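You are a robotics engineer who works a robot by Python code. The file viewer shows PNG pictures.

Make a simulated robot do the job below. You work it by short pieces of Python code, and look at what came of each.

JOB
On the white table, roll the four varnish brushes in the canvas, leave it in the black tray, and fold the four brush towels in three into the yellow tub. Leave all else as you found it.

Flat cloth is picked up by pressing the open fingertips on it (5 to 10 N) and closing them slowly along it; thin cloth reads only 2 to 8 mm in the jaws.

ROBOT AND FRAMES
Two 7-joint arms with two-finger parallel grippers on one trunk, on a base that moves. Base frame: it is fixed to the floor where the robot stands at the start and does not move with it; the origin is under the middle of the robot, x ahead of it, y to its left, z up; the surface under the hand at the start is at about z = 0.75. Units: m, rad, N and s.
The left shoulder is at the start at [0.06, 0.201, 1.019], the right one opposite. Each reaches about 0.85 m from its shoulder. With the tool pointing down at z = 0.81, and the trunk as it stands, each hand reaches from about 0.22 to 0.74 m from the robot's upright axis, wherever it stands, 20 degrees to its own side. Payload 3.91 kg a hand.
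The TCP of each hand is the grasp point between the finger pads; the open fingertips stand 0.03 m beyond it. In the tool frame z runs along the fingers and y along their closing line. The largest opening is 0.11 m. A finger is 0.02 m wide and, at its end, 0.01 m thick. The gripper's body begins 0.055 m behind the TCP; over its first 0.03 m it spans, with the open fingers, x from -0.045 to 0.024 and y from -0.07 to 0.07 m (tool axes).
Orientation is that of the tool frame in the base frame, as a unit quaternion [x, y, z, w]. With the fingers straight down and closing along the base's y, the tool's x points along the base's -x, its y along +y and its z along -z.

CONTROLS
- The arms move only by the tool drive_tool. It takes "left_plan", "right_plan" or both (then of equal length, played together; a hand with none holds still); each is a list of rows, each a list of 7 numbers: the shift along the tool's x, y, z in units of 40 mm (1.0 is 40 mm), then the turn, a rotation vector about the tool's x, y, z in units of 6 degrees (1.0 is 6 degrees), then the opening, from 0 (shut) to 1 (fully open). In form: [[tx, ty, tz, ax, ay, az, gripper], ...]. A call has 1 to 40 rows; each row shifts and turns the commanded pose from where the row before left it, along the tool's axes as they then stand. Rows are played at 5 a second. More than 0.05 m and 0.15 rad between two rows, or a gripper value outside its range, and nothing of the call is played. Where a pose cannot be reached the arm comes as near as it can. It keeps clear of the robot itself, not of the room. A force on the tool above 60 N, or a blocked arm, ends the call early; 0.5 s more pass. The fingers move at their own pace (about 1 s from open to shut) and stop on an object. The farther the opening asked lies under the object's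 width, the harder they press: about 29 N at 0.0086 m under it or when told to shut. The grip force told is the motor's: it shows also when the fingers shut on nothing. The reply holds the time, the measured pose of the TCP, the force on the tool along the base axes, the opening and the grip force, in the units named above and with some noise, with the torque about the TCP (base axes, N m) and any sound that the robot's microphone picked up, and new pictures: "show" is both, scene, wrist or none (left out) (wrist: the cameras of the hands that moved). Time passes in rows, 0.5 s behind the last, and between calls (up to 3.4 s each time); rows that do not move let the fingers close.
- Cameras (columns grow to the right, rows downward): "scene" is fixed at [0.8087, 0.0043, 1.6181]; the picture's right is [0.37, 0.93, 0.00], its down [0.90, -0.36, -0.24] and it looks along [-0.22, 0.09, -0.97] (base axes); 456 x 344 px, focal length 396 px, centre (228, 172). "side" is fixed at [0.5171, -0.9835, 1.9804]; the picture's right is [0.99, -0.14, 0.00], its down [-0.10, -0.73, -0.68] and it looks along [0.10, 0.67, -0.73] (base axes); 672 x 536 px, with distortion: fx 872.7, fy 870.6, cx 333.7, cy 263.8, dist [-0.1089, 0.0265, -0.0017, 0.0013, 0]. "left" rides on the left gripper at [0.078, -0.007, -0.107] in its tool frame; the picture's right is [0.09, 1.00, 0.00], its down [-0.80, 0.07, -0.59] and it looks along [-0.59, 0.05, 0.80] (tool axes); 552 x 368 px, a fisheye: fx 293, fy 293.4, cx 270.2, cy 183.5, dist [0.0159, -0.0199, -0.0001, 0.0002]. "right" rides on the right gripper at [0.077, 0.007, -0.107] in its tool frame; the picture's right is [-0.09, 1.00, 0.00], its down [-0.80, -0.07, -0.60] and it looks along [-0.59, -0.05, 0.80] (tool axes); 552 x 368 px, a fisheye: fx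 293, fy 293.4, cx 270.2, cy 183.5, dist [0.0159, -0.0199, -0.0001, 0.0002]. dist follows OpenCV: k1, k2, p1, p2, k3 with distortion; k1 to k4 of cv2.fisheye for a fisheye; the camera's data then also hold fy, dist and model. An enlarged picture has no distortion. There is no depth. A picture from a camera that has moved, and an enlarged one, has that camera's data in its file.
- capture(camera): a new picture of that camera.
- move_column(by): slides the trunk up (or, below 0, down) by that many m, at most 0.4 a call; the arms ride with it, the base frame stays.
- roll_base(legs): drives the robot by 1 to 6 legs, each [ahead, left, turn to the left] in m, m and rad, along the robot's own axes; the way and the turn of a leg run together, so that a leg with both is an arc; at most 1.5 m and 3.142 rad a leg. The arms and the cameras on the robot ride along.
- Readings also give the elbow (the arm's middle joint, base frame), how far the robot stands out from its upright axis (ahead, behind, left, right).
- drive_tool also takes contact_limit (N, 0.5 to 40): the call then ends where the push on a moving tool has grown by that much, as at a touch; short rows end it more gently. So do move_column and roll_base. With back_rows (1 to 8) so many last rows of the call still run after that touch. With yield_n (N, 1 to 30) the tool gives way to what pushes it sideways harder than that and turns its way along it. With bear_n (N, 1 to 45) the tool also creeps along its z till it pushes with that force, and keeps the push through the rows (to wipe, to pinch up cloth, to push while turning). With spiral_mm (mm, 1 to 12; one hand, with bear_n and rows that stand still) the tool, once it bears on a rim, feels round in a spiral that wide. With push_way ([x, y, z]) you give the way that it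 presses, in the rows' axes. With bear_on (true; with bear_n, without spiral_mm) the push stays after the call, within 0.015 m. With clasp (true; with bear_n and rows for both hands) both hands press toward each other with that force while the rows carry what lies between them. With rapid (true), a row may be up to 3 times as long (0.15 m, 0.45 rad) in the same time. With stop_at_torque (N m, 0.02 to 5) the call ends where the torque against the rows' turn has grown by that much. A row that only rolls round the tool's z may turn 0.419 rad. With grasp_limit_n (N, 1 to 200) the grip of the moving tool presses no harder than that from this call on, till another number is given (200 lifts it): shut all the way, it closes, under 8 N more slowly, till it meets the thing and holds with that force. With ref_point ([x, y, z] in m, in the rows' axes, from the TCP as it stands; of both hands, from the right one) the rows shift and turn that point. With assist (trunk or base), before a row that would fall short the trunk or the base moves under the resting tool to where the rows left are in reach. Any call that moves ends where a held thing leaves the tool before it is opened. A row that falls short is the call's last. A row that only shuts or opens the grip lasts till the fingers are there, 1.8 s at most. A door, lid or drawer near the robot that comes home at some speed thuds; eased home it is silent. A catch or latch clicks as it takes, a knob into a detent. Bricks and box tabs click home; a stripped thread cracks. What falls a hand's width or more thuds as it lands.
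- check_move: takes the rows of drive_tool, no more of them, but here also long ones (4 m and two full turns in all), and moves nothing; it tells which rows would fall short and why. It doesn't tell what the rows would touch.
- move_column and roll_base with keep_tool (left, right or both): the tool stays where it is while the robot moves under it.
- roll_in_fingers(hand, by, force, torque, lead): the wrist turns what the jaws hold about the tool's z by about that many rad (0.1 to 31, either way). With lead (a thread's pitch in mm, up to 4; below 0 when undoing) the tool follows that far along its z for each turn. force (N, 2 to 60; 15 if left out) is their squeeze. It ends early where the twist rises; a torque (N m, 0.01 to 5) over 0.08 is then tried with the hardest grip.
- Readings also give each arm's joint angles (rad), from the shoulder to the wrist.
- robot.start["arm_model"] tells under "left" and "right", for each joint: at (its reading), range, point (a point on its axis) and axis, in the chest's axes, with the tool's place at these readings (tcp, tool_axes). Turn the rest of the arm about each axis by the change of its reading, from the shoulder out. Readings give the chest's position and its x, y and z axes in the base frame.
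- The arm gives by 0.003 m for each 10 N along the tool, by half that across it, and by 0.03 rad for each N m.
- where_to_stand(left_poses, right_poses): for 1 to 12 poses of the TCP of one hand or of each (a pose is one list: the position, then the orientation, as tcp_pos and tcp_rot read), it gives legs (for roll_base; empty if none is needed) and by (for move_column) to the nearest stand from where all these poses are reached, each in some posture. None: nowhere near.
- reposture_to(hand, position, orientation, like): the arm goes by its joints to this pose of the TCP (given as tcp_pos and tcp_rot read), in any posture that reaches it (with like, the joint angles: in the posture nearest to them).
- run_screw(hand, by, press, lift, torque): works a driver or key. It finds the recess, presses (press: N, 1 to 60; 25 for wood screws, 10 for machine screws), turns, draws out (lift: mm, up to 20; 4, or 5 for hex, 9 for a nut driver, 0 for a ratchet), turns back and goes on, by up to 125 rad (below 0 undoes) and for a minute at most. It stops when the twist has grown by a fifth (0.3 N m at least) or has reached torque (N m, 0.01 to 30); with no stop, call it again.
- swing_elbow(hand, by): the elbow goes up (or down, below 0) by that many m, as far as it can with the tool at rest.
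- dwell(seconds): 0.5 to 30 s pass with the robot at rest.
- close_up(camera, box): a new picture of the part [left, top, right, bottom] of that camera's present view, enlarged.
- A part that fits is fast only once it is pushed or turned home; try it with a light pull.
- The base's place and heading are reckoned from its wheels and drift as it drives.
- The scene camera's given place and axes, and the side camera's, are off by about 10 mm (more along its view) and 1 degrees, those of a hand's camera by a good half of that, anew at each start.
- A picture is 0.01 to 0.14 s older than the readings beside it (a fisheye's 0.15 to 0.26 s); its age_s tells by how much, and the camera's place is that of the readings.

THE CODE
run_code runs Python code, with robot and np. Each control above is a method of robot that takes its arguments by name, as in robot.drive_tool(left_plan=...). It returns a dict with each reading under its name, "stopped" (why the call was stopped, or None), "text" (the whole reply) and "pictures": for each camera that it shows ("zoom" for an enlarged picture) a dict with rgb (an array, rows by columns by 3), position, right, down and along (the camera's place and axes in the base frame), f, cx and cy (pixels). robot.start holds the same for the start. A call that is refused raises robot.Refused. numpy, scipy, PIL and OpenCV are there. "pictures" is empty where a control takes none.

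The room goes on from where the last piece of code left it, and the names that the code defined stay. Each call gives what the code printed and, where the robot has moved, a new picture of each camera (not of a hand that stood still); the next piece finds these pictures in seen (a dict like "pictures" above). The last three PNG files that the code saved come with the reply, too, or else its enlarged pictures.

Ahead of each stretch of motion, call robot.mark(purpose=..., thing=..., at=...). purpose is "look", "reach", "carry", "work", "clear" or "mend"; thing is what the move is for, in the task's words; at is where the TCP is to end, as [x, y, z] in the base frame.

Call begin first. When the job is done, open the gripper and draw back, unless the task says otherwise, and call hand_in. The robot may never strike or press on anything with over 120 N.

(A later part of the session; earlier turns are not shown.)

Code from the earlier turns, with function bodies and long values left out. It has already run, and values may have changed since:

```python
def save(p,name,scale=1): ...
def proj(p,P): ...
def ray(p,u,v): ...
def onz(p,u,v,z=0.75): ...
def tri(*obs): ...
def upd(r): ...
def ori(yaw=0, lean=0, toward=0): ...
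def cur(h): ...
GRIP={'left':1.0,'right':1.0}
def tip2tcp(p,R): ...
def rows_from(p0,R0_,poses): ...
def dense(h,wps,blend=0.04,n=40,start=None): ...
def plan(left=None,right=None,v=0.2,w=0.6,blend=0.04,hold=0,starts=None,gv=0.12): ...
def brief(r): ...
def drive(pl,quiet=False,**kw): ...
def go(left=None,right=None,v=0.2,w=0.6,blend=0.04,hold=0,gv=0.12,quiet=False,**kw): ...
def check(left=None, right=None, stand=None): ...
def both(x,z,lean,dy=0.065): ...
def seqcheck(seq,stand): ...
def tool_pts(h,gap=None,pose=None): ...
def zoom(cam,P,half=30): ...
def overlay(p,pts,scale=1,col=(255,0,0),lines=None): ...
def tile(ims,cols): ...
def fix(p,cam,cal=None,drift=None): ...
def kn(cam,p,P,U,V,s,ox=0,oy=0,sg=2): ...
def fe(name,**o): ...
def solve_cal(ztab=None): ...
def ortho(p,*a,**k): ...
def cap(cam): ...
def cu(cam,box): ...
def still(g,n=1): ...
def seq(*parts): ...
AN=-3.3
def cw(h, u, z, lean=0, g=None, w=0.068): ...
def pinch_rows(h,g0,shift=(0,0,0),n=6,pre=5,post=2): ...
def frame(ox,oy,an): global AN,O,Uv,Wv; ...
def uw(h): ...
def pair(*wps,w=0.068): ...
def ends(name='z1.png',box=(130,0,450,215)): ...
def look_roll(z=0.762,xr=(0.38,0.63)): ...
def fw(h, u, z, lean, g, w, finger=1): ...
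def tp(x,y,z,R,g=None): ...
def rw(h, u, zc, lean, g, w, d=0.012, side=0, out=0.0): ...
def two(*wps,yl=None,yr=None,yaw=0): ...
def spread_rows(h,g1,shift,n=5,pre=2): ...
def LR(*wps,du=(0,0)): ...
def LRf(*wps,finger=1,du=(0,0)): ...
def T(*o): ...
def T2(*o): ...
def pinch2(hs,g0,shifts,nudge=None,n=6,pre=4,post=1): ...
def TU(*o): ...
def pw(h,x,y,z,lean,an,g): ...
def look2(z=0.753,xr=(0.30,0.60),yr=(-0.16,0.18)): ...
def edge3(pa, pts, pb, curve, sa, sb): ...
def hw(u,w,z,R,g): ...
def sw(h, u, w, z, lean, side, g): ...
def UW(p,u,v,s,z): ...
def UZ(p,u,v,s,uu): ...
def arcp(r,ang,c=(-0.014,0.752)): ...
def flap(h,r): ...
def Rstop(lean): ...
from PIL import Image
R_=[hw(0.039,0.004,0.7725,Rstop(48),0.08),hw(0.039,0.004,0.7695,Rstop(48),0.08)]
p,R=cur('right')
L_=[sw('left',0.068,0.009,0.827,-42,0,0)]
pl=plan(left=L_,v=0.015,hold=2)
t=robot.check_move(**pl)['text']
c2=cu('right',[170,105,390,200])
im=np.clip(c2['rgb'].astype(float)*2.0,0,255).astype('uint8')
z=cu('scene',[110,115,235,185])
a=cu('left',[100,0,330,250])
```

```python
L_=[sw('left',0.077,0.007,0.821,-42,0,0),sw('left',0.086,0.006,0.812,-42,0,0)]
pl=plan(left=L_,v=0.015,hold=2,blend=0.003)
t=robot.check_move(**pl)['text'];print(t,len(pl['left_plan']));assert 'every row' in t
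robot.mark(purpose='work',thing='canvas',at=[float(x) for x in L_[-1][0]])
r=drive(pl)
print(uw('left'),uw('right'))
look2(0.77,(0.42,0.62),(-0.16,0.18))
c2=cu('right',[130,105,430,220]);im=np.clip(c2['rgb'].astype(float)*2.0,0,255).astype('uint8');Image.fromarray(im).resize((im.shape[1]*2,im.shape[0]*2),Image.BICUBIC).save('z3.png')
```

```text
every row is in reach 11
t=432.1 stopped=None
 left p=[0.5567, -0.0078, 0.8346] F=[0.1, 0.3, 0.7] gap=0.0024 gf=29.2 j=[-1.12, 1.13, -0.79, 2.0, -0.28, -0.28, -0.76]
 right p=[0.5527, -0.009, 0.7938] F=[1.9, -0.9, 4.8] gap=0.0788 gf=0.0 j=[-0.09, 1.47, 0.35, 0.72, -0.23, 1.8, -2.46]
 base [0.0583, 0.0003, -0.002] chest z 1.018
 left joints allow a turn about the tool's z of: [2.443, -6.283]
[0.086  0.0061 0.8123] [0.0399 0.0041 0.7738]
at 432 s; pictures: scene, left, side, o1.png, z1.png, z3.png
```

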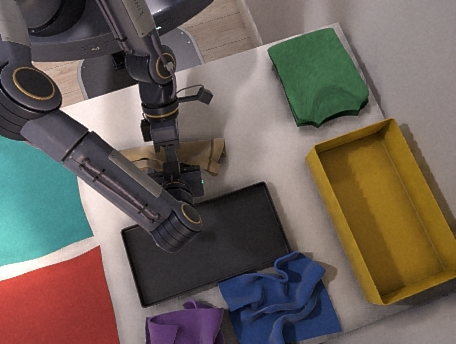

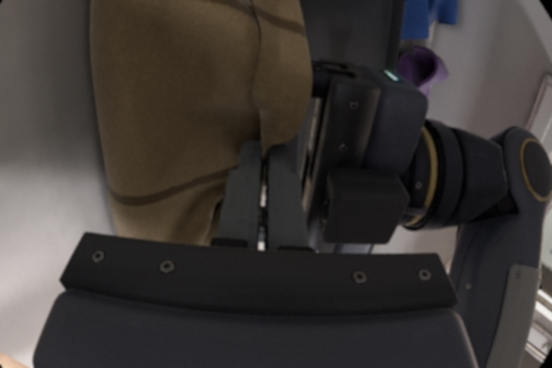

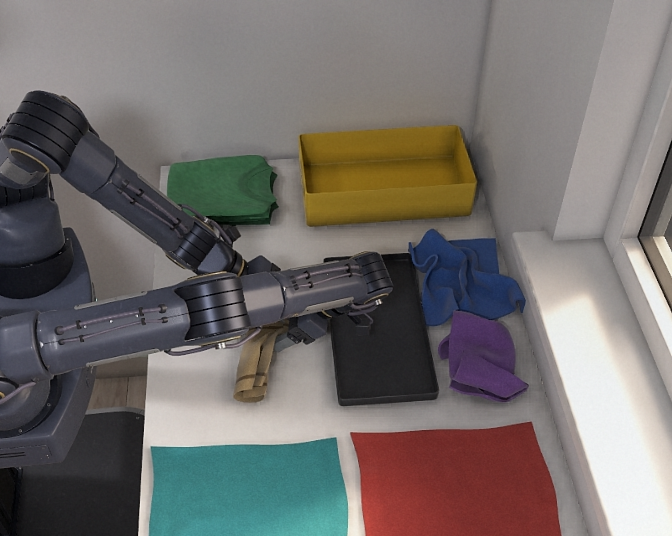

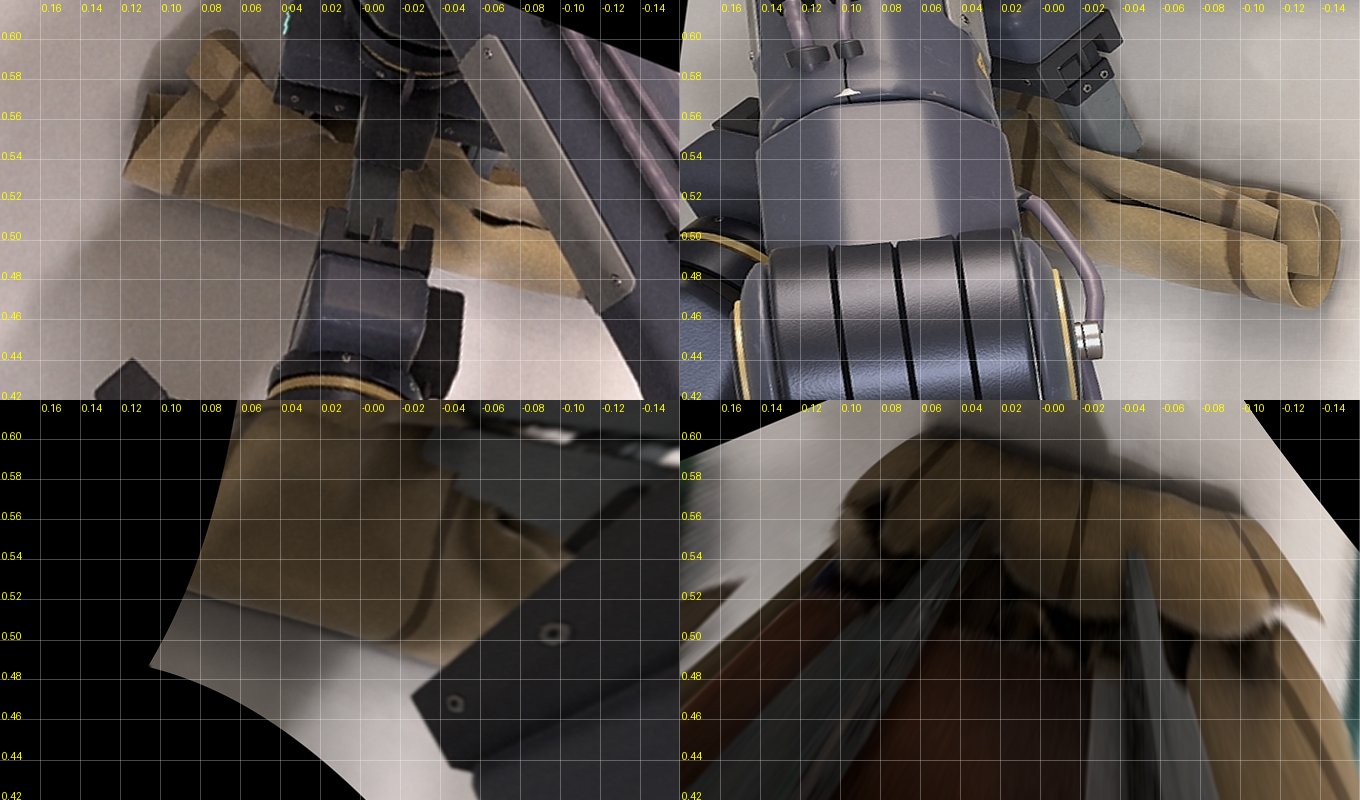

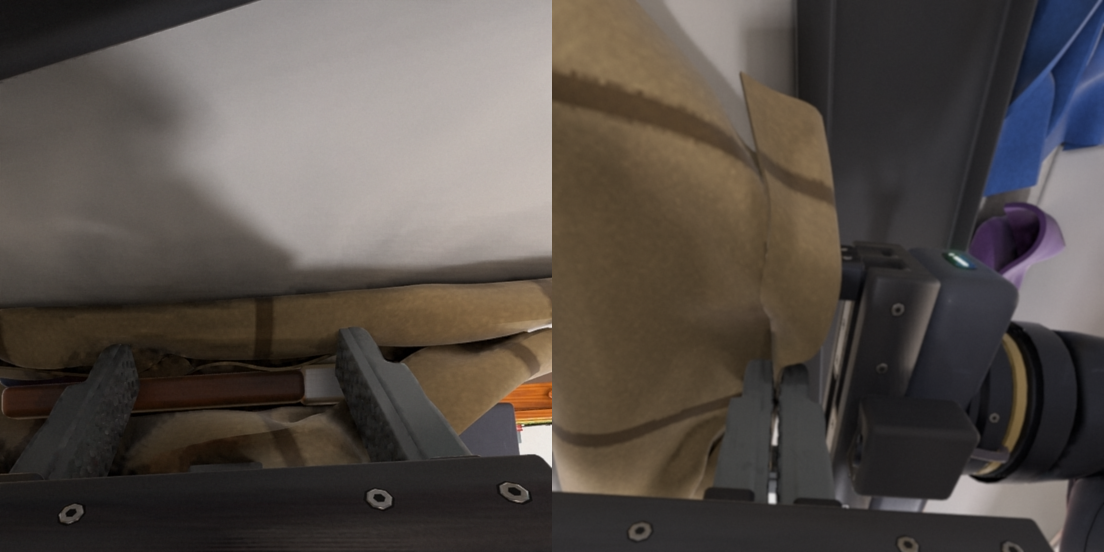

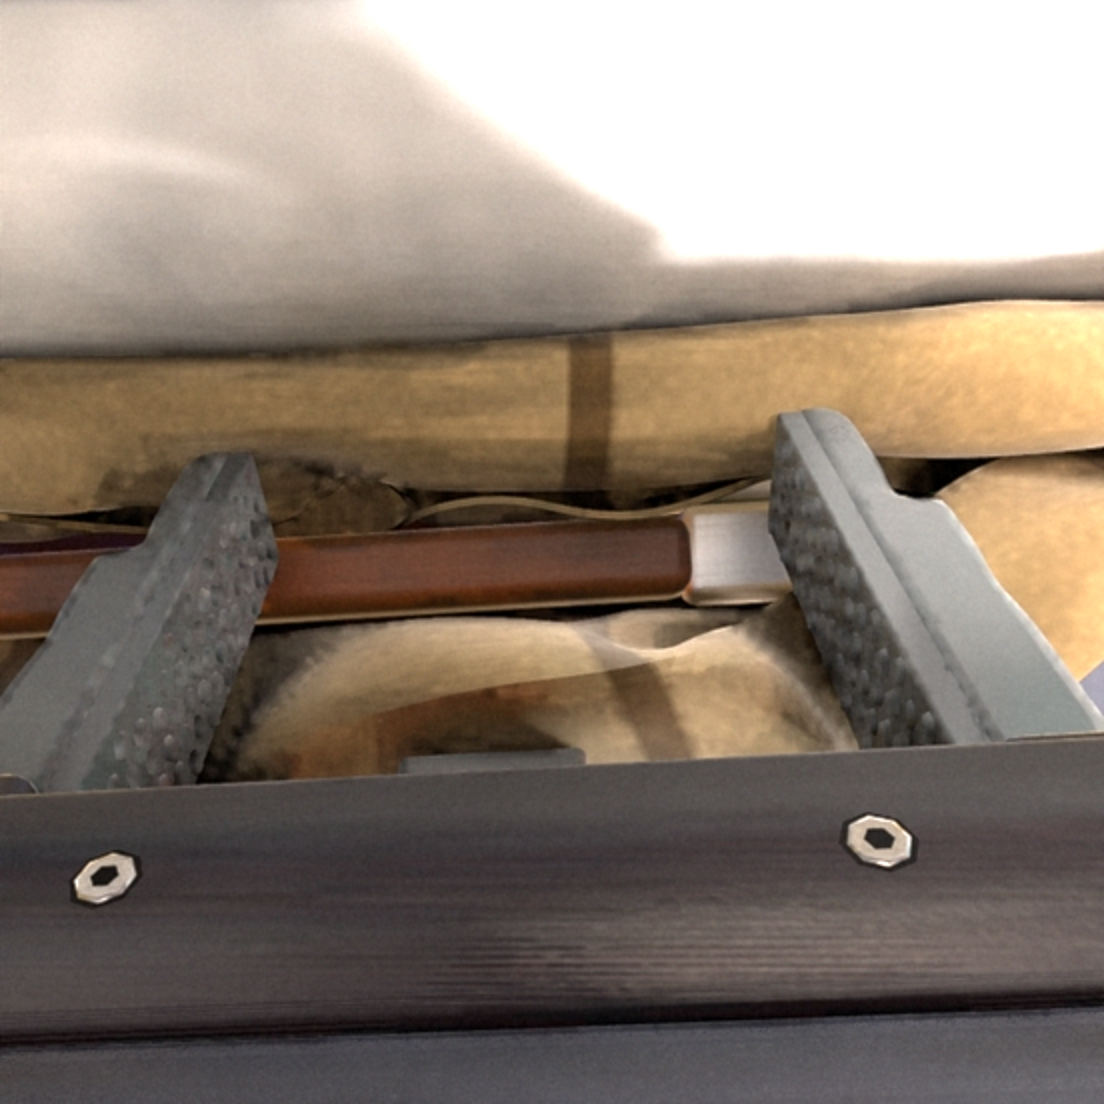

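```python
R_=[hw(0.041,0.004,0.7795,Rstop(48),0.08),hw(0.075,0.004,0.796,Rstop(48),0.085),hw(0.122,0.002,0.812,Rstop(46),0.085),hw(0.135,-0.06,0.82,ori(150+AN,40,AN),0.06)]
pl=plan(right=R_,v=[0.015,0.05,0.08,0.1],blend=0.004,hold=1)
t=robot.check_move(**pl)['text'];print(t,len(pl['right_plan']));assert 'every row' in t
robot.mark(purpose='clear',thing='canvas',at=[float(x) for x in R_[-1][0]])
r=drive(pl)
print(uw('left'),uw('right'))
look2(0.77,(0.42,0.64),(-0.16,0.18))
c2=cap('right');im=np.clip(c2['rgb'].astype(float)*1.5,0,255).astype('uint8');Image.fromarray(im).resize((im.shape[1]*2,im.shape[0]*2),Image.BICUBIC).save('z3.png')
```

```text
right hand would fall short: row 8, 9, 10 (row 8: joint 6 at its end (1 is at the shoulder); short by 0.016 m and 0.0 rad; another posture of the arm reaches the last pose; with assist the robot looks for a place from which the rows are in reach) 16
Traceback (most recent call last):
  File "code157", line 3, in <module>
    t=robot.check_move(**pl)['text'];print(t,len(pl['right_plan']));assert 'every row' in t
                                                                           ^^^^^^^^^^^^^^^^
AssertionError
at 432 s; pictures: scene, side
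```

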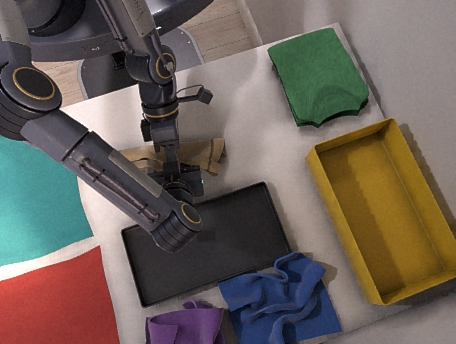

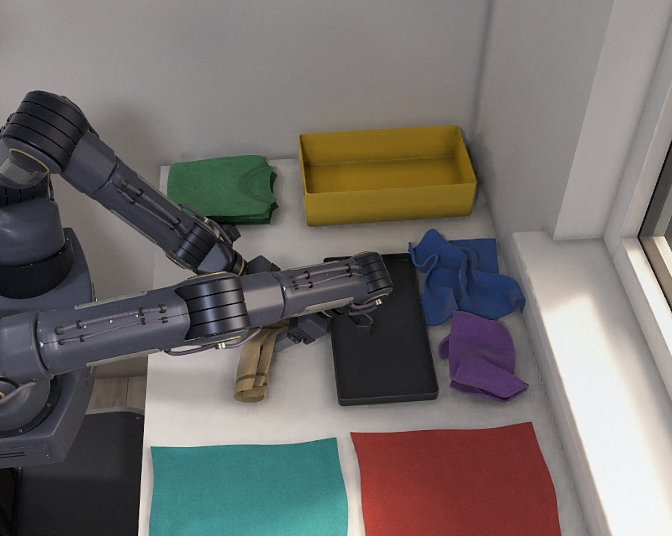

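```python
R_=[hw(0.041,0.004,0.7795,Rstop(48),0.08),hw(0.070,0.004,0.783,Rstop(41),0.08),hw(0.108,0.002,0.785,Rstop(31),0.08),hw(0.118,-0.075,0.795,ori(150+AN,27,AN),0.06)]
pl=plan(right=R_,v=[0.015,0.05,0.08,0.1],blend=0.004,hold=1)
t=robot.check_move(**pl)['text'];print(t,len(pl['right_plan']));assert 'every row' in t
robot.mark(purpose='clear',thing='canvas',at=[float(x) for x in R_[-1][0]])
r=drive(pl)
print(uw('left'),uw('right'))
look2(0.77,(0.42,0.64),(-0.16,0.18))
c2=cap('right');im=np.clip(c2['rgb'].astype(float)*1.3,0,255).astype('uint8');Image.fromarray(im).resize((im.shape[1]*2,im.shape[0]*2),Image.BICUBIC).save('z3.png')
```

```text
every row is in reach 13
t=435.2 stopped=None
 left p=[0.5569, -0.008, 0.8346] F=[0.6, 0.4, 0.3] gap=0.0024 gf=29.3 j=[-1.12, 1.13, -0.79, 2.0, -0.28, -0.28, -0.76]
 right p=[0.6028, -0.1009, 0.8205] F=[0.2, -0.1, 0.0] gap=0.0598 gf=0.1 j=[-0.05, 1.19, 0.18, 0.96, -0.31, 1.51, -2.06]
 base [0.0583, 0.0004, -0.002] chest z 1.018
 right joints allow a turn about the tool's z of: [5.585, -1.047]
[0.0862 0.0059 0.8123] [ 0.1169 -0.0754  0.7937]
at 435 s; pictures: scene, right, side, o1.png, z1.png, z3.png
```

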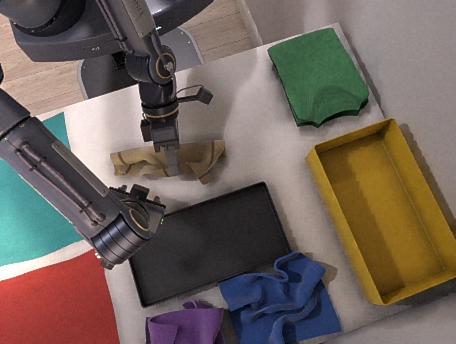

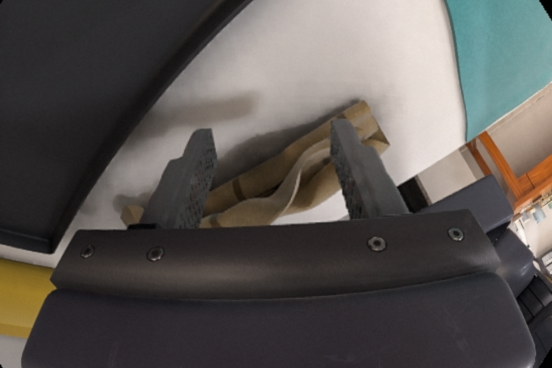

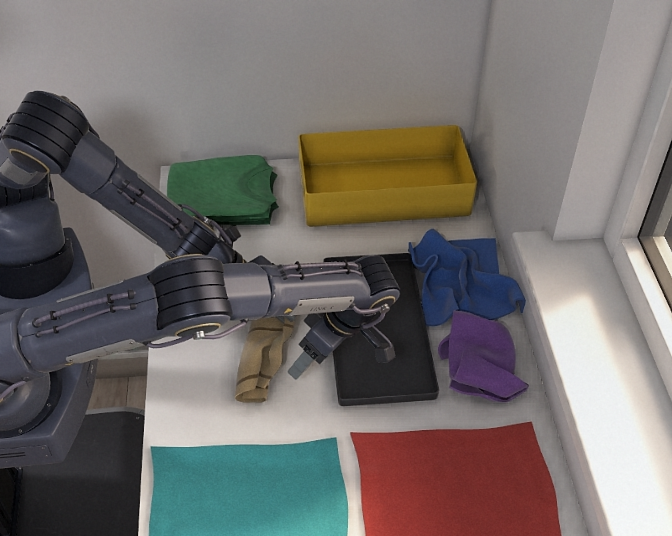

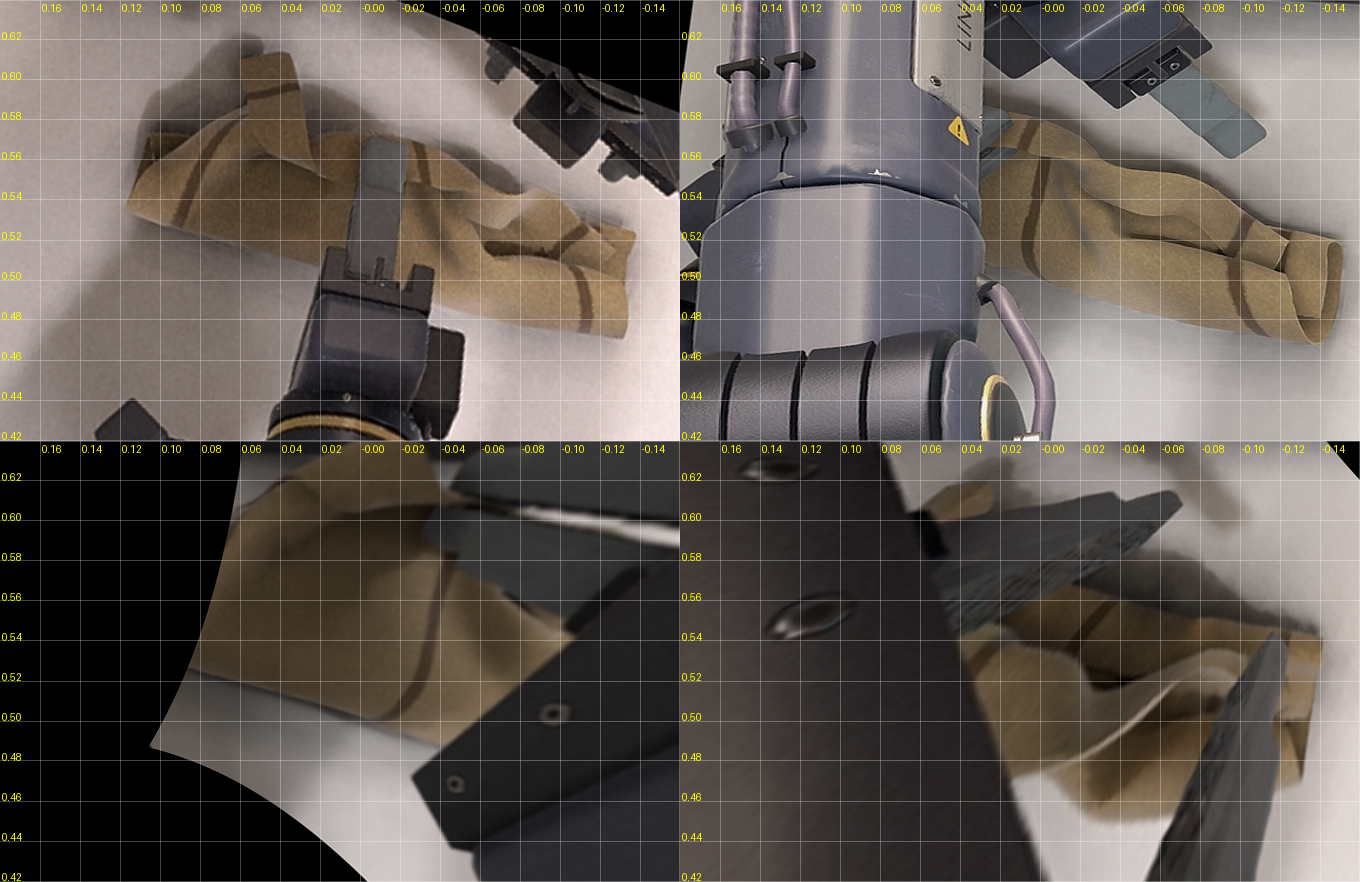

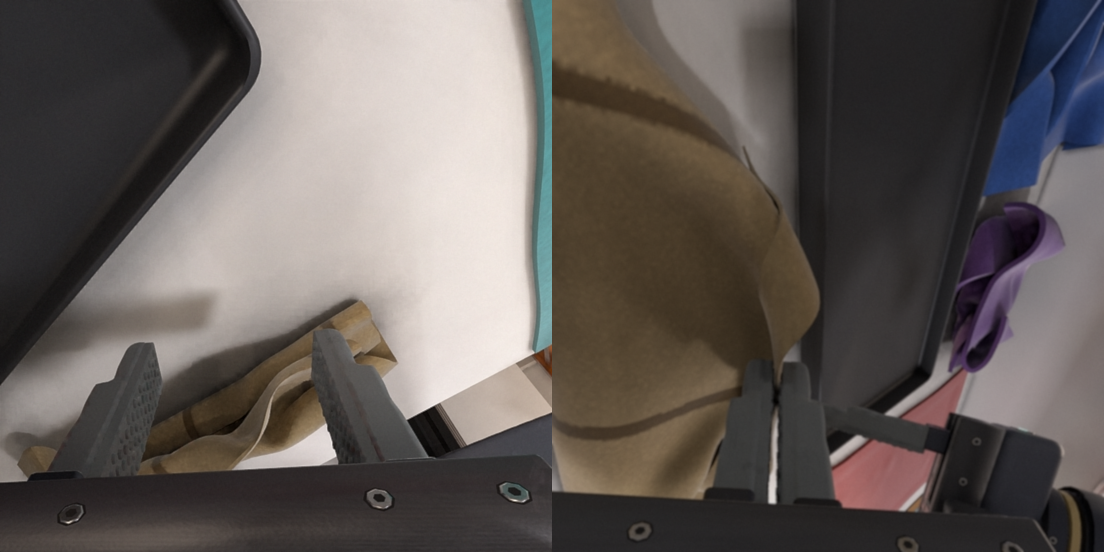

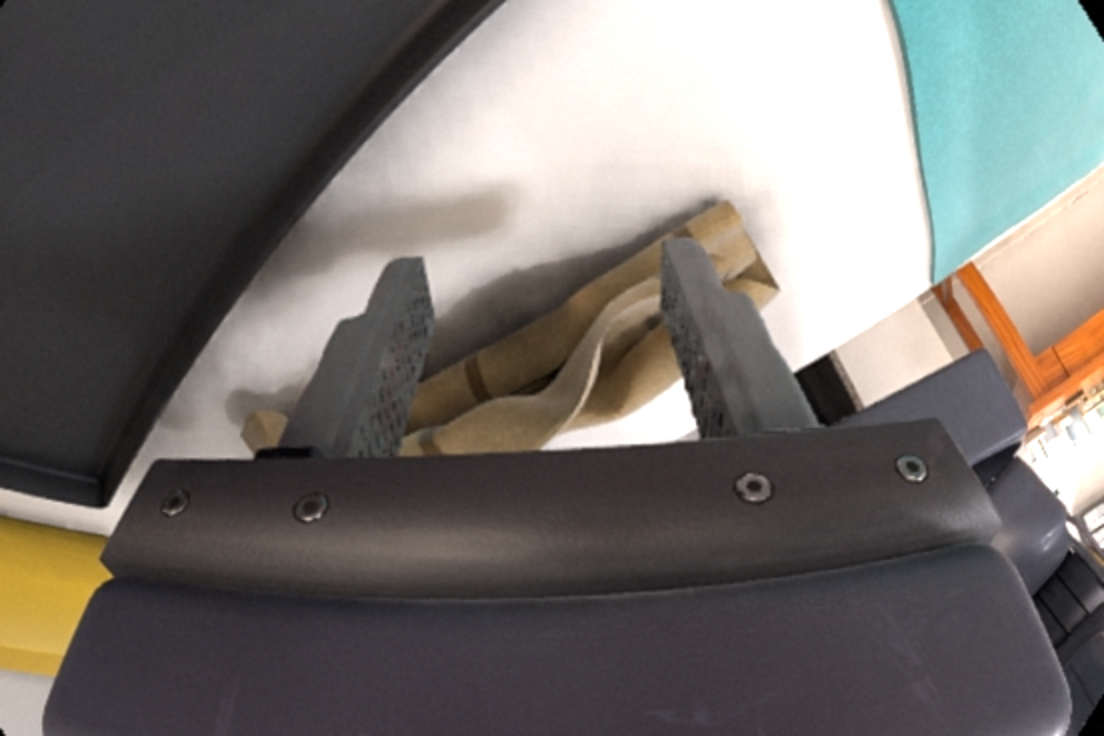

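```python
s=cu('side',[220,310,310,410]);save(s,'z1.png',1.5)
z=cu('scene',[105,135,180,195]);save(z,'z2.png',2.2)
c=cu('right',[200,90,400,235]);save(c,'z3.png',1.8)
```

```text
at 435 s; pictures: z1.png, z2.png, z3.png
```

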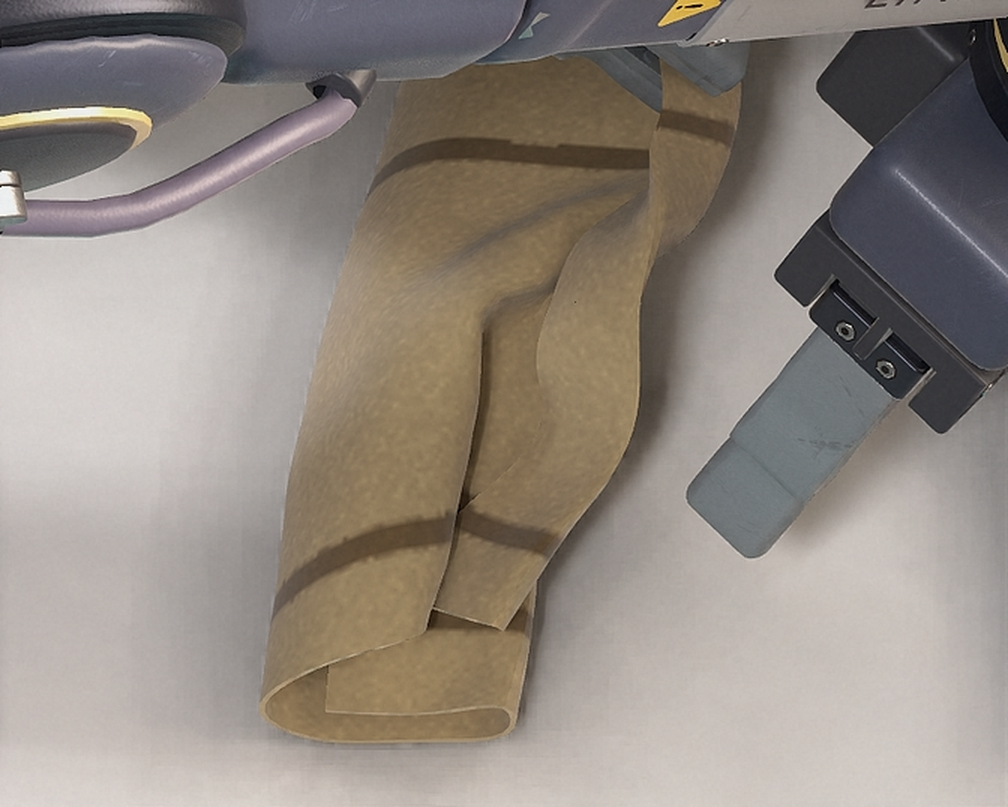

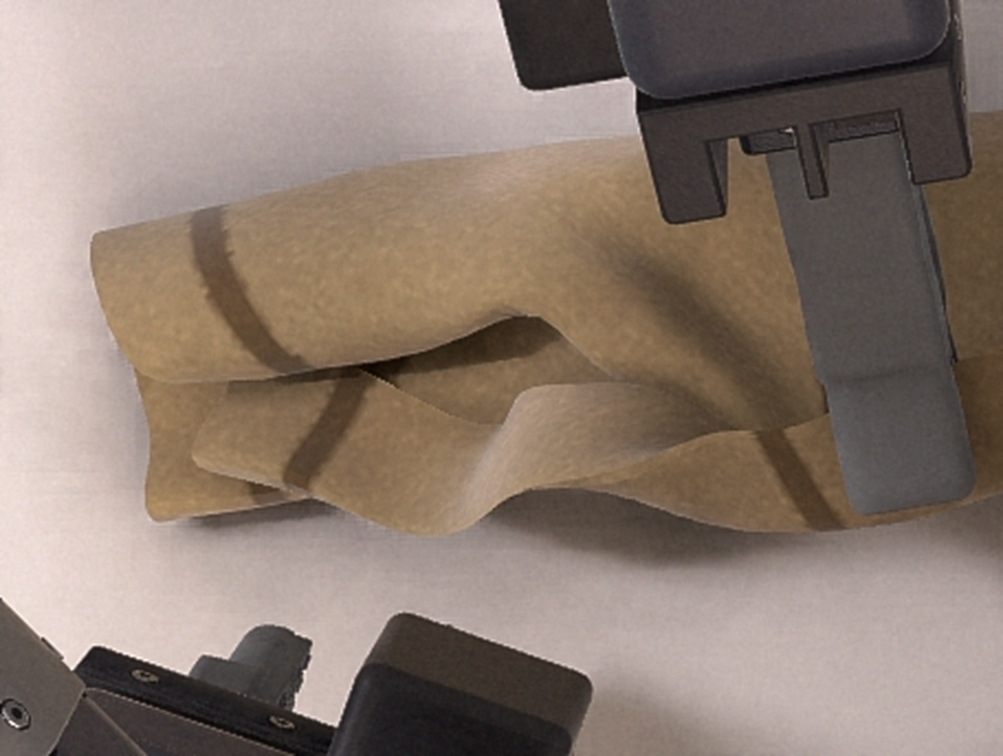

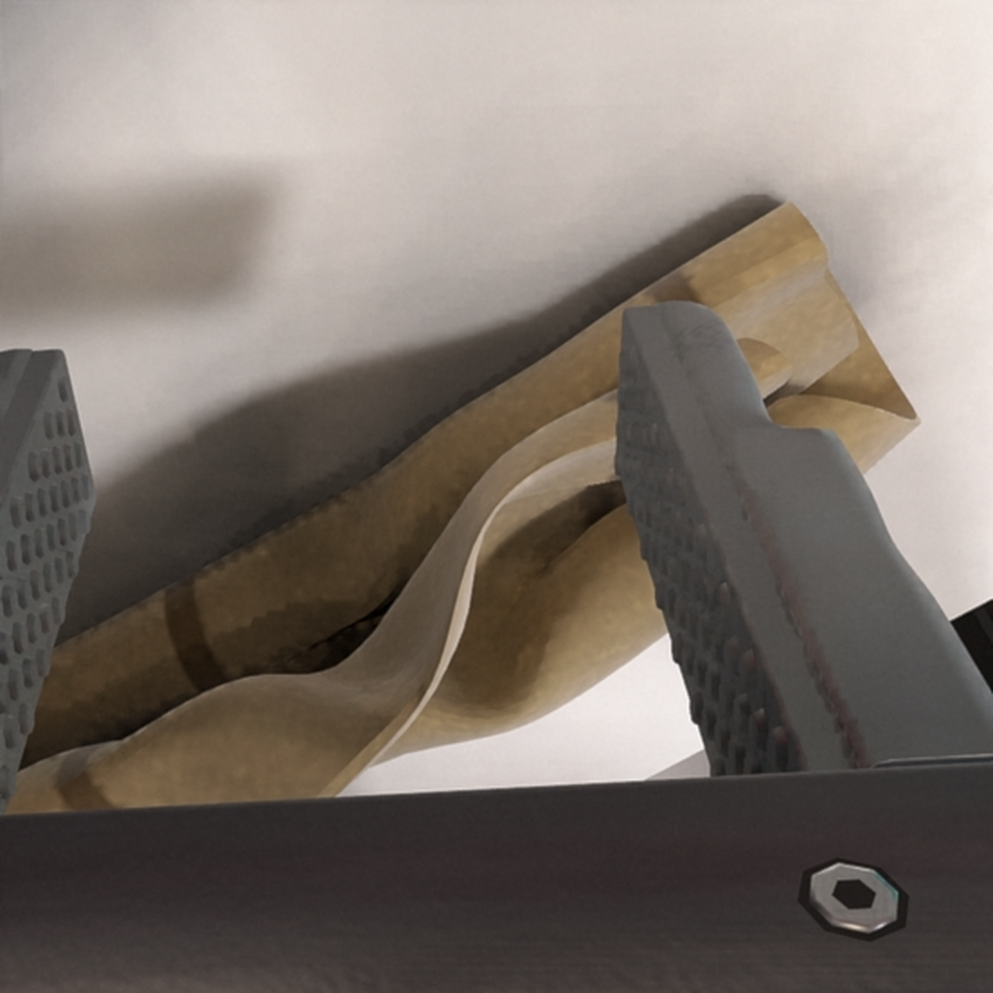

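```python
for nm,p1,p2 in(('hem stripe R',(462,513),(360,372)),('apex stripe R',(553,548),(293,485)),('apex corner',(505,629),(196,460)),('hem mid',(660,120),(765,433)),('apex mid',(733,135),(825,528)),('pleat start',(483,335),(530,316)),('pleat stripe',(455,525),(290,368)),('pleat end',(427,630),(150,378)),('near loop R',(262,708),(92,245)),('near loop stripe',(275,605),(207,207)),('far loop R',(516,722),(148,515))):
    print(nm,TU((s,*p1,1.5),(z,*p2,2.2)))
```

```text
hem stripe R (array([ 0.0414, -0.0886,  0.7733]), [0.3, 0.3])
apex stripe R (array([ 0.0623, -0.1009,  0.7802]), [1.9, 1.6])
apex corner (array([ 0.0537, -0.1181,  0.7747]), [3.0, 2.4])
hem mid (array([ 0.0772, -0.0155,  0.8188]), [0.3, 0.2])
apex mid (array([ 0.0918, -0.0091,  0.8072]), [0.4, 0.4])
pleat start (array([ 0.0425, -0.0554,  0.7921]), [1.0, 0.8])
pleat stripe (array([ 0.0418, -0.0986,  0.7829]), [0.6, 0.5])
pleat end (array([ 0.0388, -0.1233,  0.7797]), [1.4, 1.2])
near loop R (array([ 0.0059, -0.1346,  0.7634]), [3.1, 2.5])
near loop stripe (array([ 0.0052, -0.1126,  0.7695]), [1.0, 0.8])
far loop R (array([ 0.0572, -0.1309,  0.7593]), [1.6, 1.3])
at 435 s; pictures: none, as the robot has not moved
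```

```python
print('free edge')
edge3(z,[(420,402),(470,421),(505,415),(520,392),(560,384),(630,386),(690,410)],s,[(462,513),(500,478),(535,440),(541,400),(537,360),(550,305),(578,243),(620,215),(648,195),(652,150),(660,120)],2.2,1.5)
print('apex')
edge3(z,[(360,518),(440,535),(490,510),(530,488),(600,470),(680,440)],s,[(505,629),(553,548),(605,485),(635,420),(641,330),(650,270),(660,220),(662,170),(660,120)],2.2,1.5)
```

```text
free edge
[ 0.0576 -0.0736  0.8031] [0.0, 0.0]
[ 0.0534 -0.0707  0.7736] [0.0, 0.0]
[ 0.0504 -0.0662  0.7638] [0.0, 0.0]
[ 0.0424 -0.0653  0.7498] [0.0, 0.0]
[ 0.0385 -0.0598  0.7381] [0.1, 0.1]
[ 0.0369 -0.0492  0.7244] [0.0, 0.0]
[ 0.0502 -0.036   0.7478] [0.0, 0.0]
apex
[ 0.07   -0.0897  0.7824] [0.0, 0.0]
[ 0.0776 -0.075   0.7912] [0.2, 0.3]
[ 0.0643 -0.0724  0.7537] [0.0, 0.0]
[ 0.0548 -0.0687  0.7304] [0.0, 0.0]
[ 0.0807 -0.042   0.8255] [0.0, 0.0]
[ 0.0792 -0.028   0.8302] [0.0, 0.0]
at 435 s; pictures: none, as the robot has not moved
```

```python
cur_=[(618,438),(570,452),(530,475),(500,505),(482,545),(470,590),(455,645),(425,700),(400,735),(375,760)]
print('free edge')
edge3(z,[(420,402),(470,421),(505,415),(520,392),(560,384),(630,386)],c,cur_,2.2,1.8)
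print('far outline')
edge3(z,[(360,518),(440,535),(490,510),(530,488),(600,470),(680,440)],c,cur_,2.2,1.8)
print('far outline vs lower outline')
edge3(z,[(360,518),(440,535),(490,510),(530,488),(600,490),(700,520)],c,[(620,392),(540,430),(480,490),(430,560),(370,635),(320,672),(250,675),(180,705),(100,742)],2.2,1.8)
```

```text
free edge
[ 0.0461 -0.0803  0.7655] [0.0, 0.0]
[ 0.0528 -0.071   0.7715] [0.0, 0.0]
[ 0.0557 -0.0633  0.7815] [0.0, 0.0]
[ 0.0524 -0.0601  0.7826] [0.0, 0.0]
[ 0.0563 -0.0511  0.7962] [0.0, 0.0]
[ 0.0612 -0.0386  0.8058] [1.6, 2.1]
far outline
[ 0.0699 -0.0898  0.782 ] [0.1, 0.1]
[ 0.0767 -0.0757  0.7873] [0.0, 0.0]
[ 0.0779 -0.0643  0.8024] [0.0, 0.0]
[ 0.0771 -0.0563  0.8089] [0.0, 0.1]
[ 0.0764 -0.0449  0.8127] [3.2, 4.6]
[ 0.069  -0.0363  0.8069] [17.0, 23.3]
far outline vs lower outline
[ 0.0678 -0.0912  0.7745] [0.0, 0.1]
[ 0.075  -0.0768  0.7813] [0.1, 0.1]
[ 0.0728 -0.0674  0.7841] [0.0, 0.0]
[ 0.0708 -0.0598  0.7867] [0.0, 0.0]
[ 0.0757 -0.0467  0.7957] [0.0, 0.1]
[ 0.0836 -0.0308  0.7955] [0.0, 0.0]
at 435 s; pictures: none, as the robot has not moved
```

```python
R_=[hw(0.100,-0.085,0.805,ori(105+AN,38,AN),0.035),sw('right',0.080,-0.089,0.798,45,3,0.026),sw('right',0.0595,-0.089,0.7785,45,3,0.026)]
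L_=[sw('left',0.086,0.006,0.811,-25,5,0),sw('left',0.087,0.006,0.809,-5,12,0),sw('left',0.087,0.006,0.807,5,16,0)]
pl=plan(L_,R_,v=[0.1,0.07,0.04],w=0.55,blend=0.006,hold=1)
t=robot.check_move(**pl)['text'];print(t,len(pl['right_plan']));assert 'every row' in t
robot.mark(purpose='reach',thing='canvas',at=[float(x) for x in R_[-1][0]])
r=drive(pl)
print(uw('left'),uw('right'))
s=cu('side',[220,310,310,410]);save(s,'z1.png',1.3)
c=cu('right',[180,20,360,200]);save(c,'z3.png',1.4)
```

```text
every row is in reach 17
t=438.9 stopped=None
 left p=[0.5826, -0.0042, 0.8364] F=[0.4, 0.2, 0.1] gap=0.0024 gf=29.2 j=[-0.2, 1.02, 0.17, 1.32, -0.23, 0.98, -1.32]
 right p=[0.551, -0.1043, 0.7993] F=[0.1, -0.2, 0.5] gap=0.0276 gf=0.0 j=[-0.06, 1.27, -0.01, 0.96, -0.02, 1.68, -1.19]
 base [0.0583, 0.0003, -0.002] chest z 1.018
 left joints allow a turn about the tool's z of: [2.094, -5.061] | right joints allow a turn about the tool's z of: [4.712, -2.094]
[0.0878 0.0067 0.8077] [ 0.059  -0.0885  0.7782]
at 439 s; pictures: scene, right, left, side, z1.png, z3.png
```

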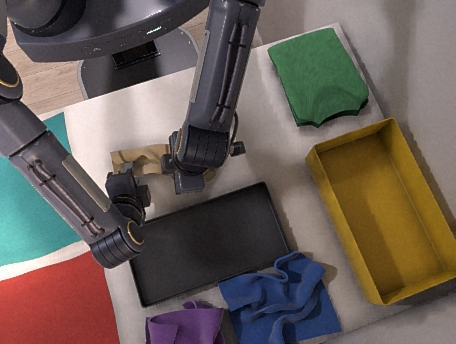

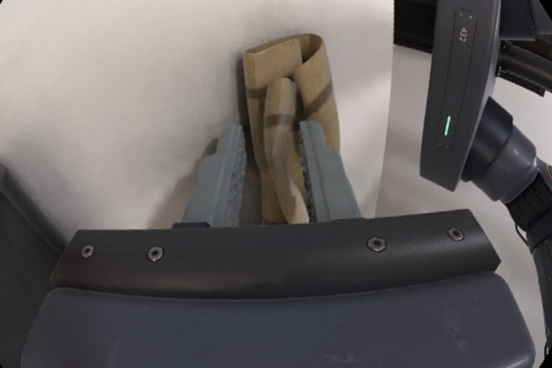

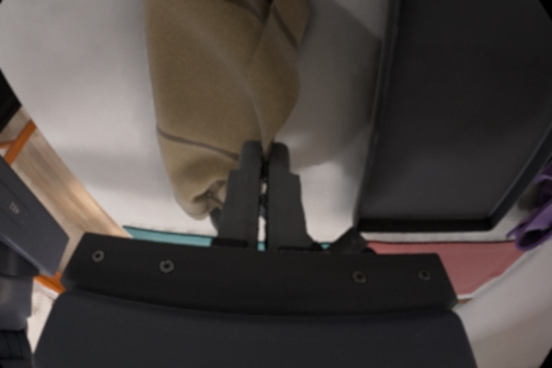

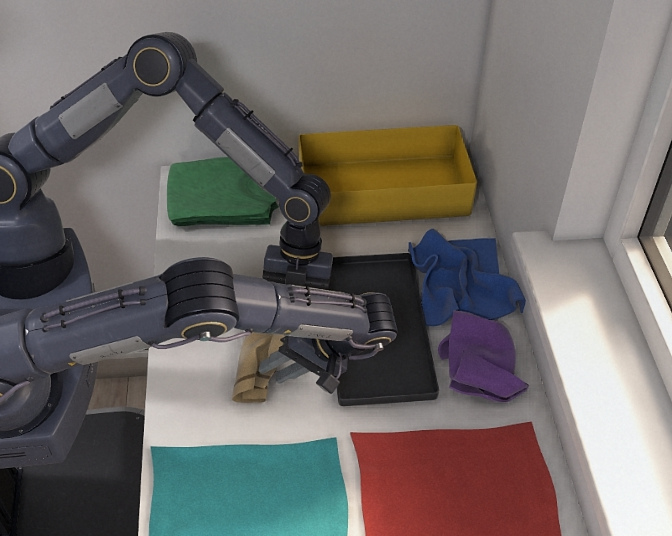

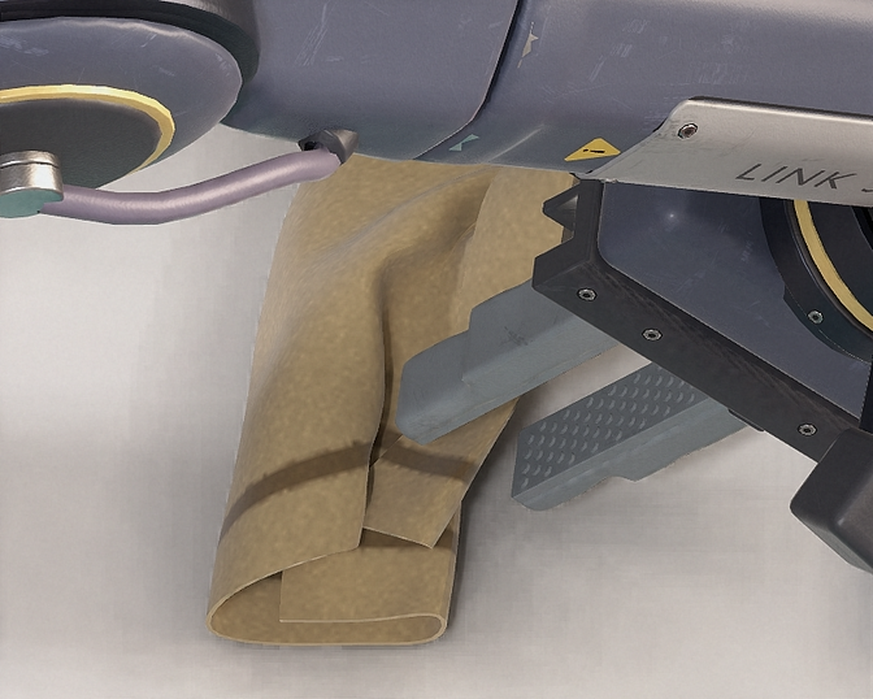

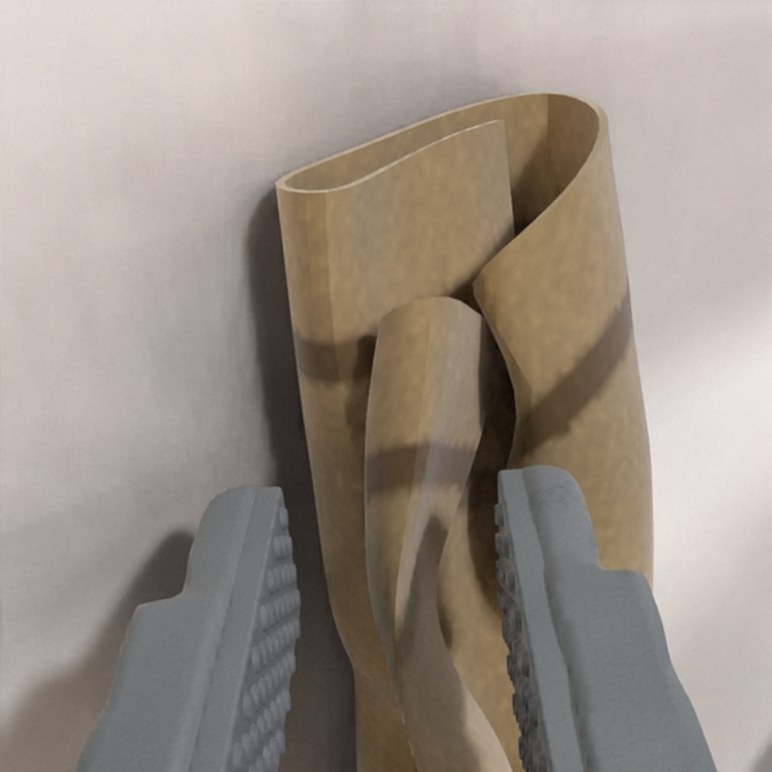

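```python
print(uw('left'),uw('right'),GRIP)
R_=[sw('right',0.0565,-0.089,0.7785,45,3,0.0)]
robot.mark(purpose='reach',thing='canvas',at=[float(x) for x in R_[-1][0]])
r=go(right=R_,v=0.03,gv=0.035,hold=2);GRIP['right']=0
print(uw('left'),uw('right'))
s=cu('side',[220,310,310,410]);save(s,'z1.png',1.3)
c=cu('right',[180,20,360,200]);save(c,'z3.png',1.4)
```

```text
[0.0878 0.0067 0.8077] [ 0.059  -0.0885  0.7782] {'left': 0.0, 'right': 0.23636363636363636}
t=440.4 stopped=None
 left p=[0.5826, -0.0042, 0.8363] F=[0.3, 0.0, 0.3] gap=0.0024 gf=28.8 j=[-0.2, 1.02, 0.17, 1.32, -0.23, 0.98, -1.32]
 right p=[0.5489, -0.1044, 0.8006] F=[0.1, -0.3, 0.5] gap=0.0026 gf=11.4 j=[-0.06, 1.26, -0.01, 0.98, -0.02, 1.67, -1.18]
 base [0.0583, 0.0003, -0.002] chest z 1.018
 right joints allow a turn about the tool's z of: [4.712, -2.094]
[0.0879 0.0067 0.8076] [ 0.0571 -0.089   0.7795]
at 441 s; pictures: scene, right, side, z1.png, z3.png
```

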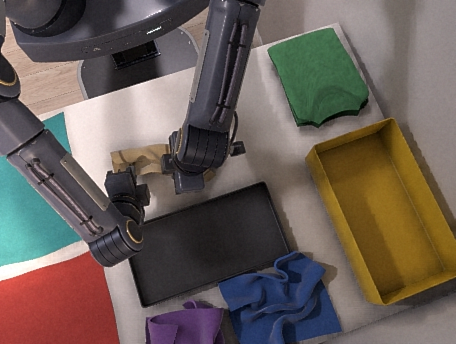

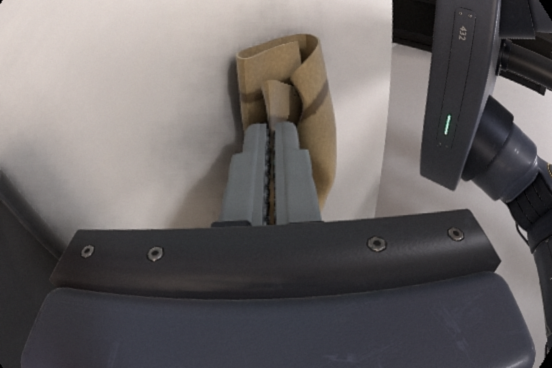

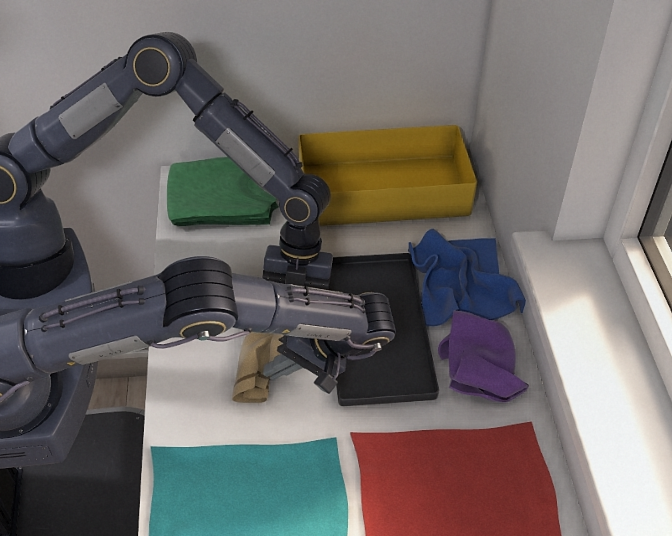

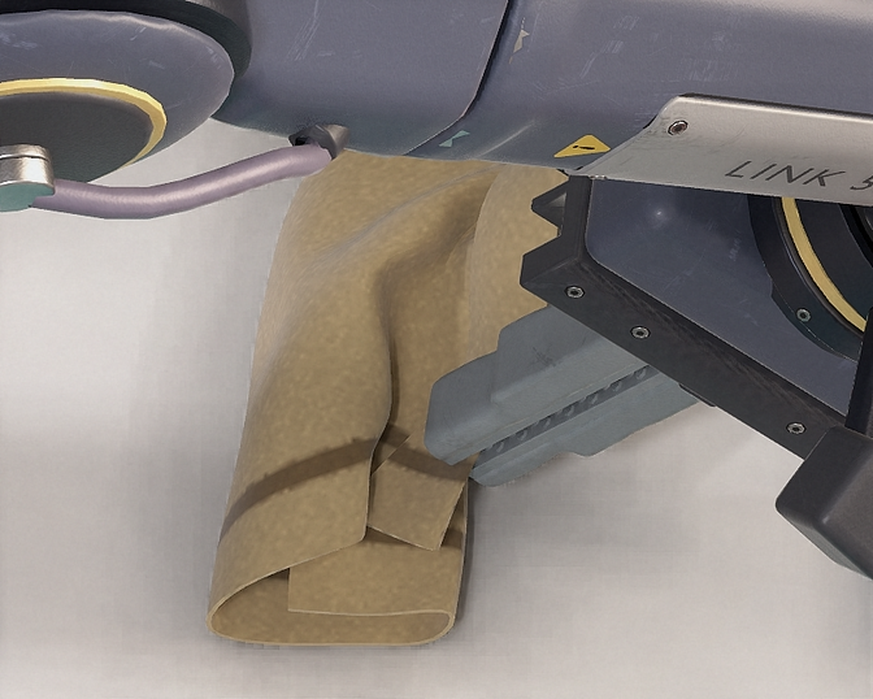

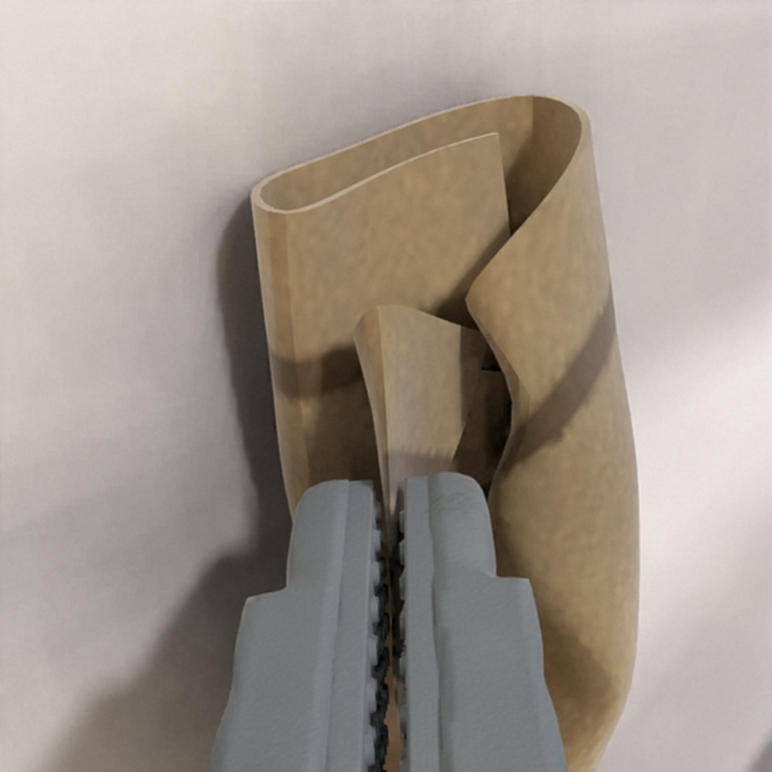

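```python
R_=[sw('right',0.078,-0.095,0.786,38,6,0),sw('right',0.096,-0.099,0.783,32,8,0),sw('right',0.095,-0.099,0.766,30,8,0)]
L_=[sw('left',0.089,0.007,0.800,14,16,0),sw('left',0.091,0.007,0.786,24,16,0),sw('left',0.088,0.007,0.767,30,16,0)]
pl=plan(L_,R_,v=0.04,w=0.4,blend=0.006,hold=1)
t=robot.check_move(**pl)['text'];print(t,len(pl['right_plan']));assert 'every row' in t
robot.mark(purpose='work',thing='canvas',at=[float(x) for x in R_[-1][0]])
r=drive(pl)
print(uw('left'),uw('right'))
look2(0.765,(0.44,0.66),(-0.16,0.18));save(cu('side',[220,310,320,415]),'z2.png',1.3)
```

```text
every row is in reach 10
t=443.1 stopped=None
 left p=[0.5942, -0.0079, 0.7915] F=[0.6, -0.1, -0.1] gap=0.0024 gf=29.5 j=[-0.2, 1.44, 0.18, 0.68, -0.19, 1.63, -1.42]
 right p=[0.5765, -0.1238, 0.7912] F=[-0.2, 0.2, 0.5] gap=0.0024 gf=17.7 j=[-0.03, 1.14, -0.01, 1.12, -0.07, 1.36, -1.26]
 base [0.0583, 0.0003, -0.002] chest z 1.017
 left joints allow a turn about the tool's z of: [1.745, -4.712] | right joints allow a turn about the tool's z of: [4.712, -2.094]
[0.0876 0.0065 0.7665] [ 0.0945 -0.0997  0.7654]
at 443 s; pictures: scene, right, left, side, o1.png, z1.png, z2.png
```

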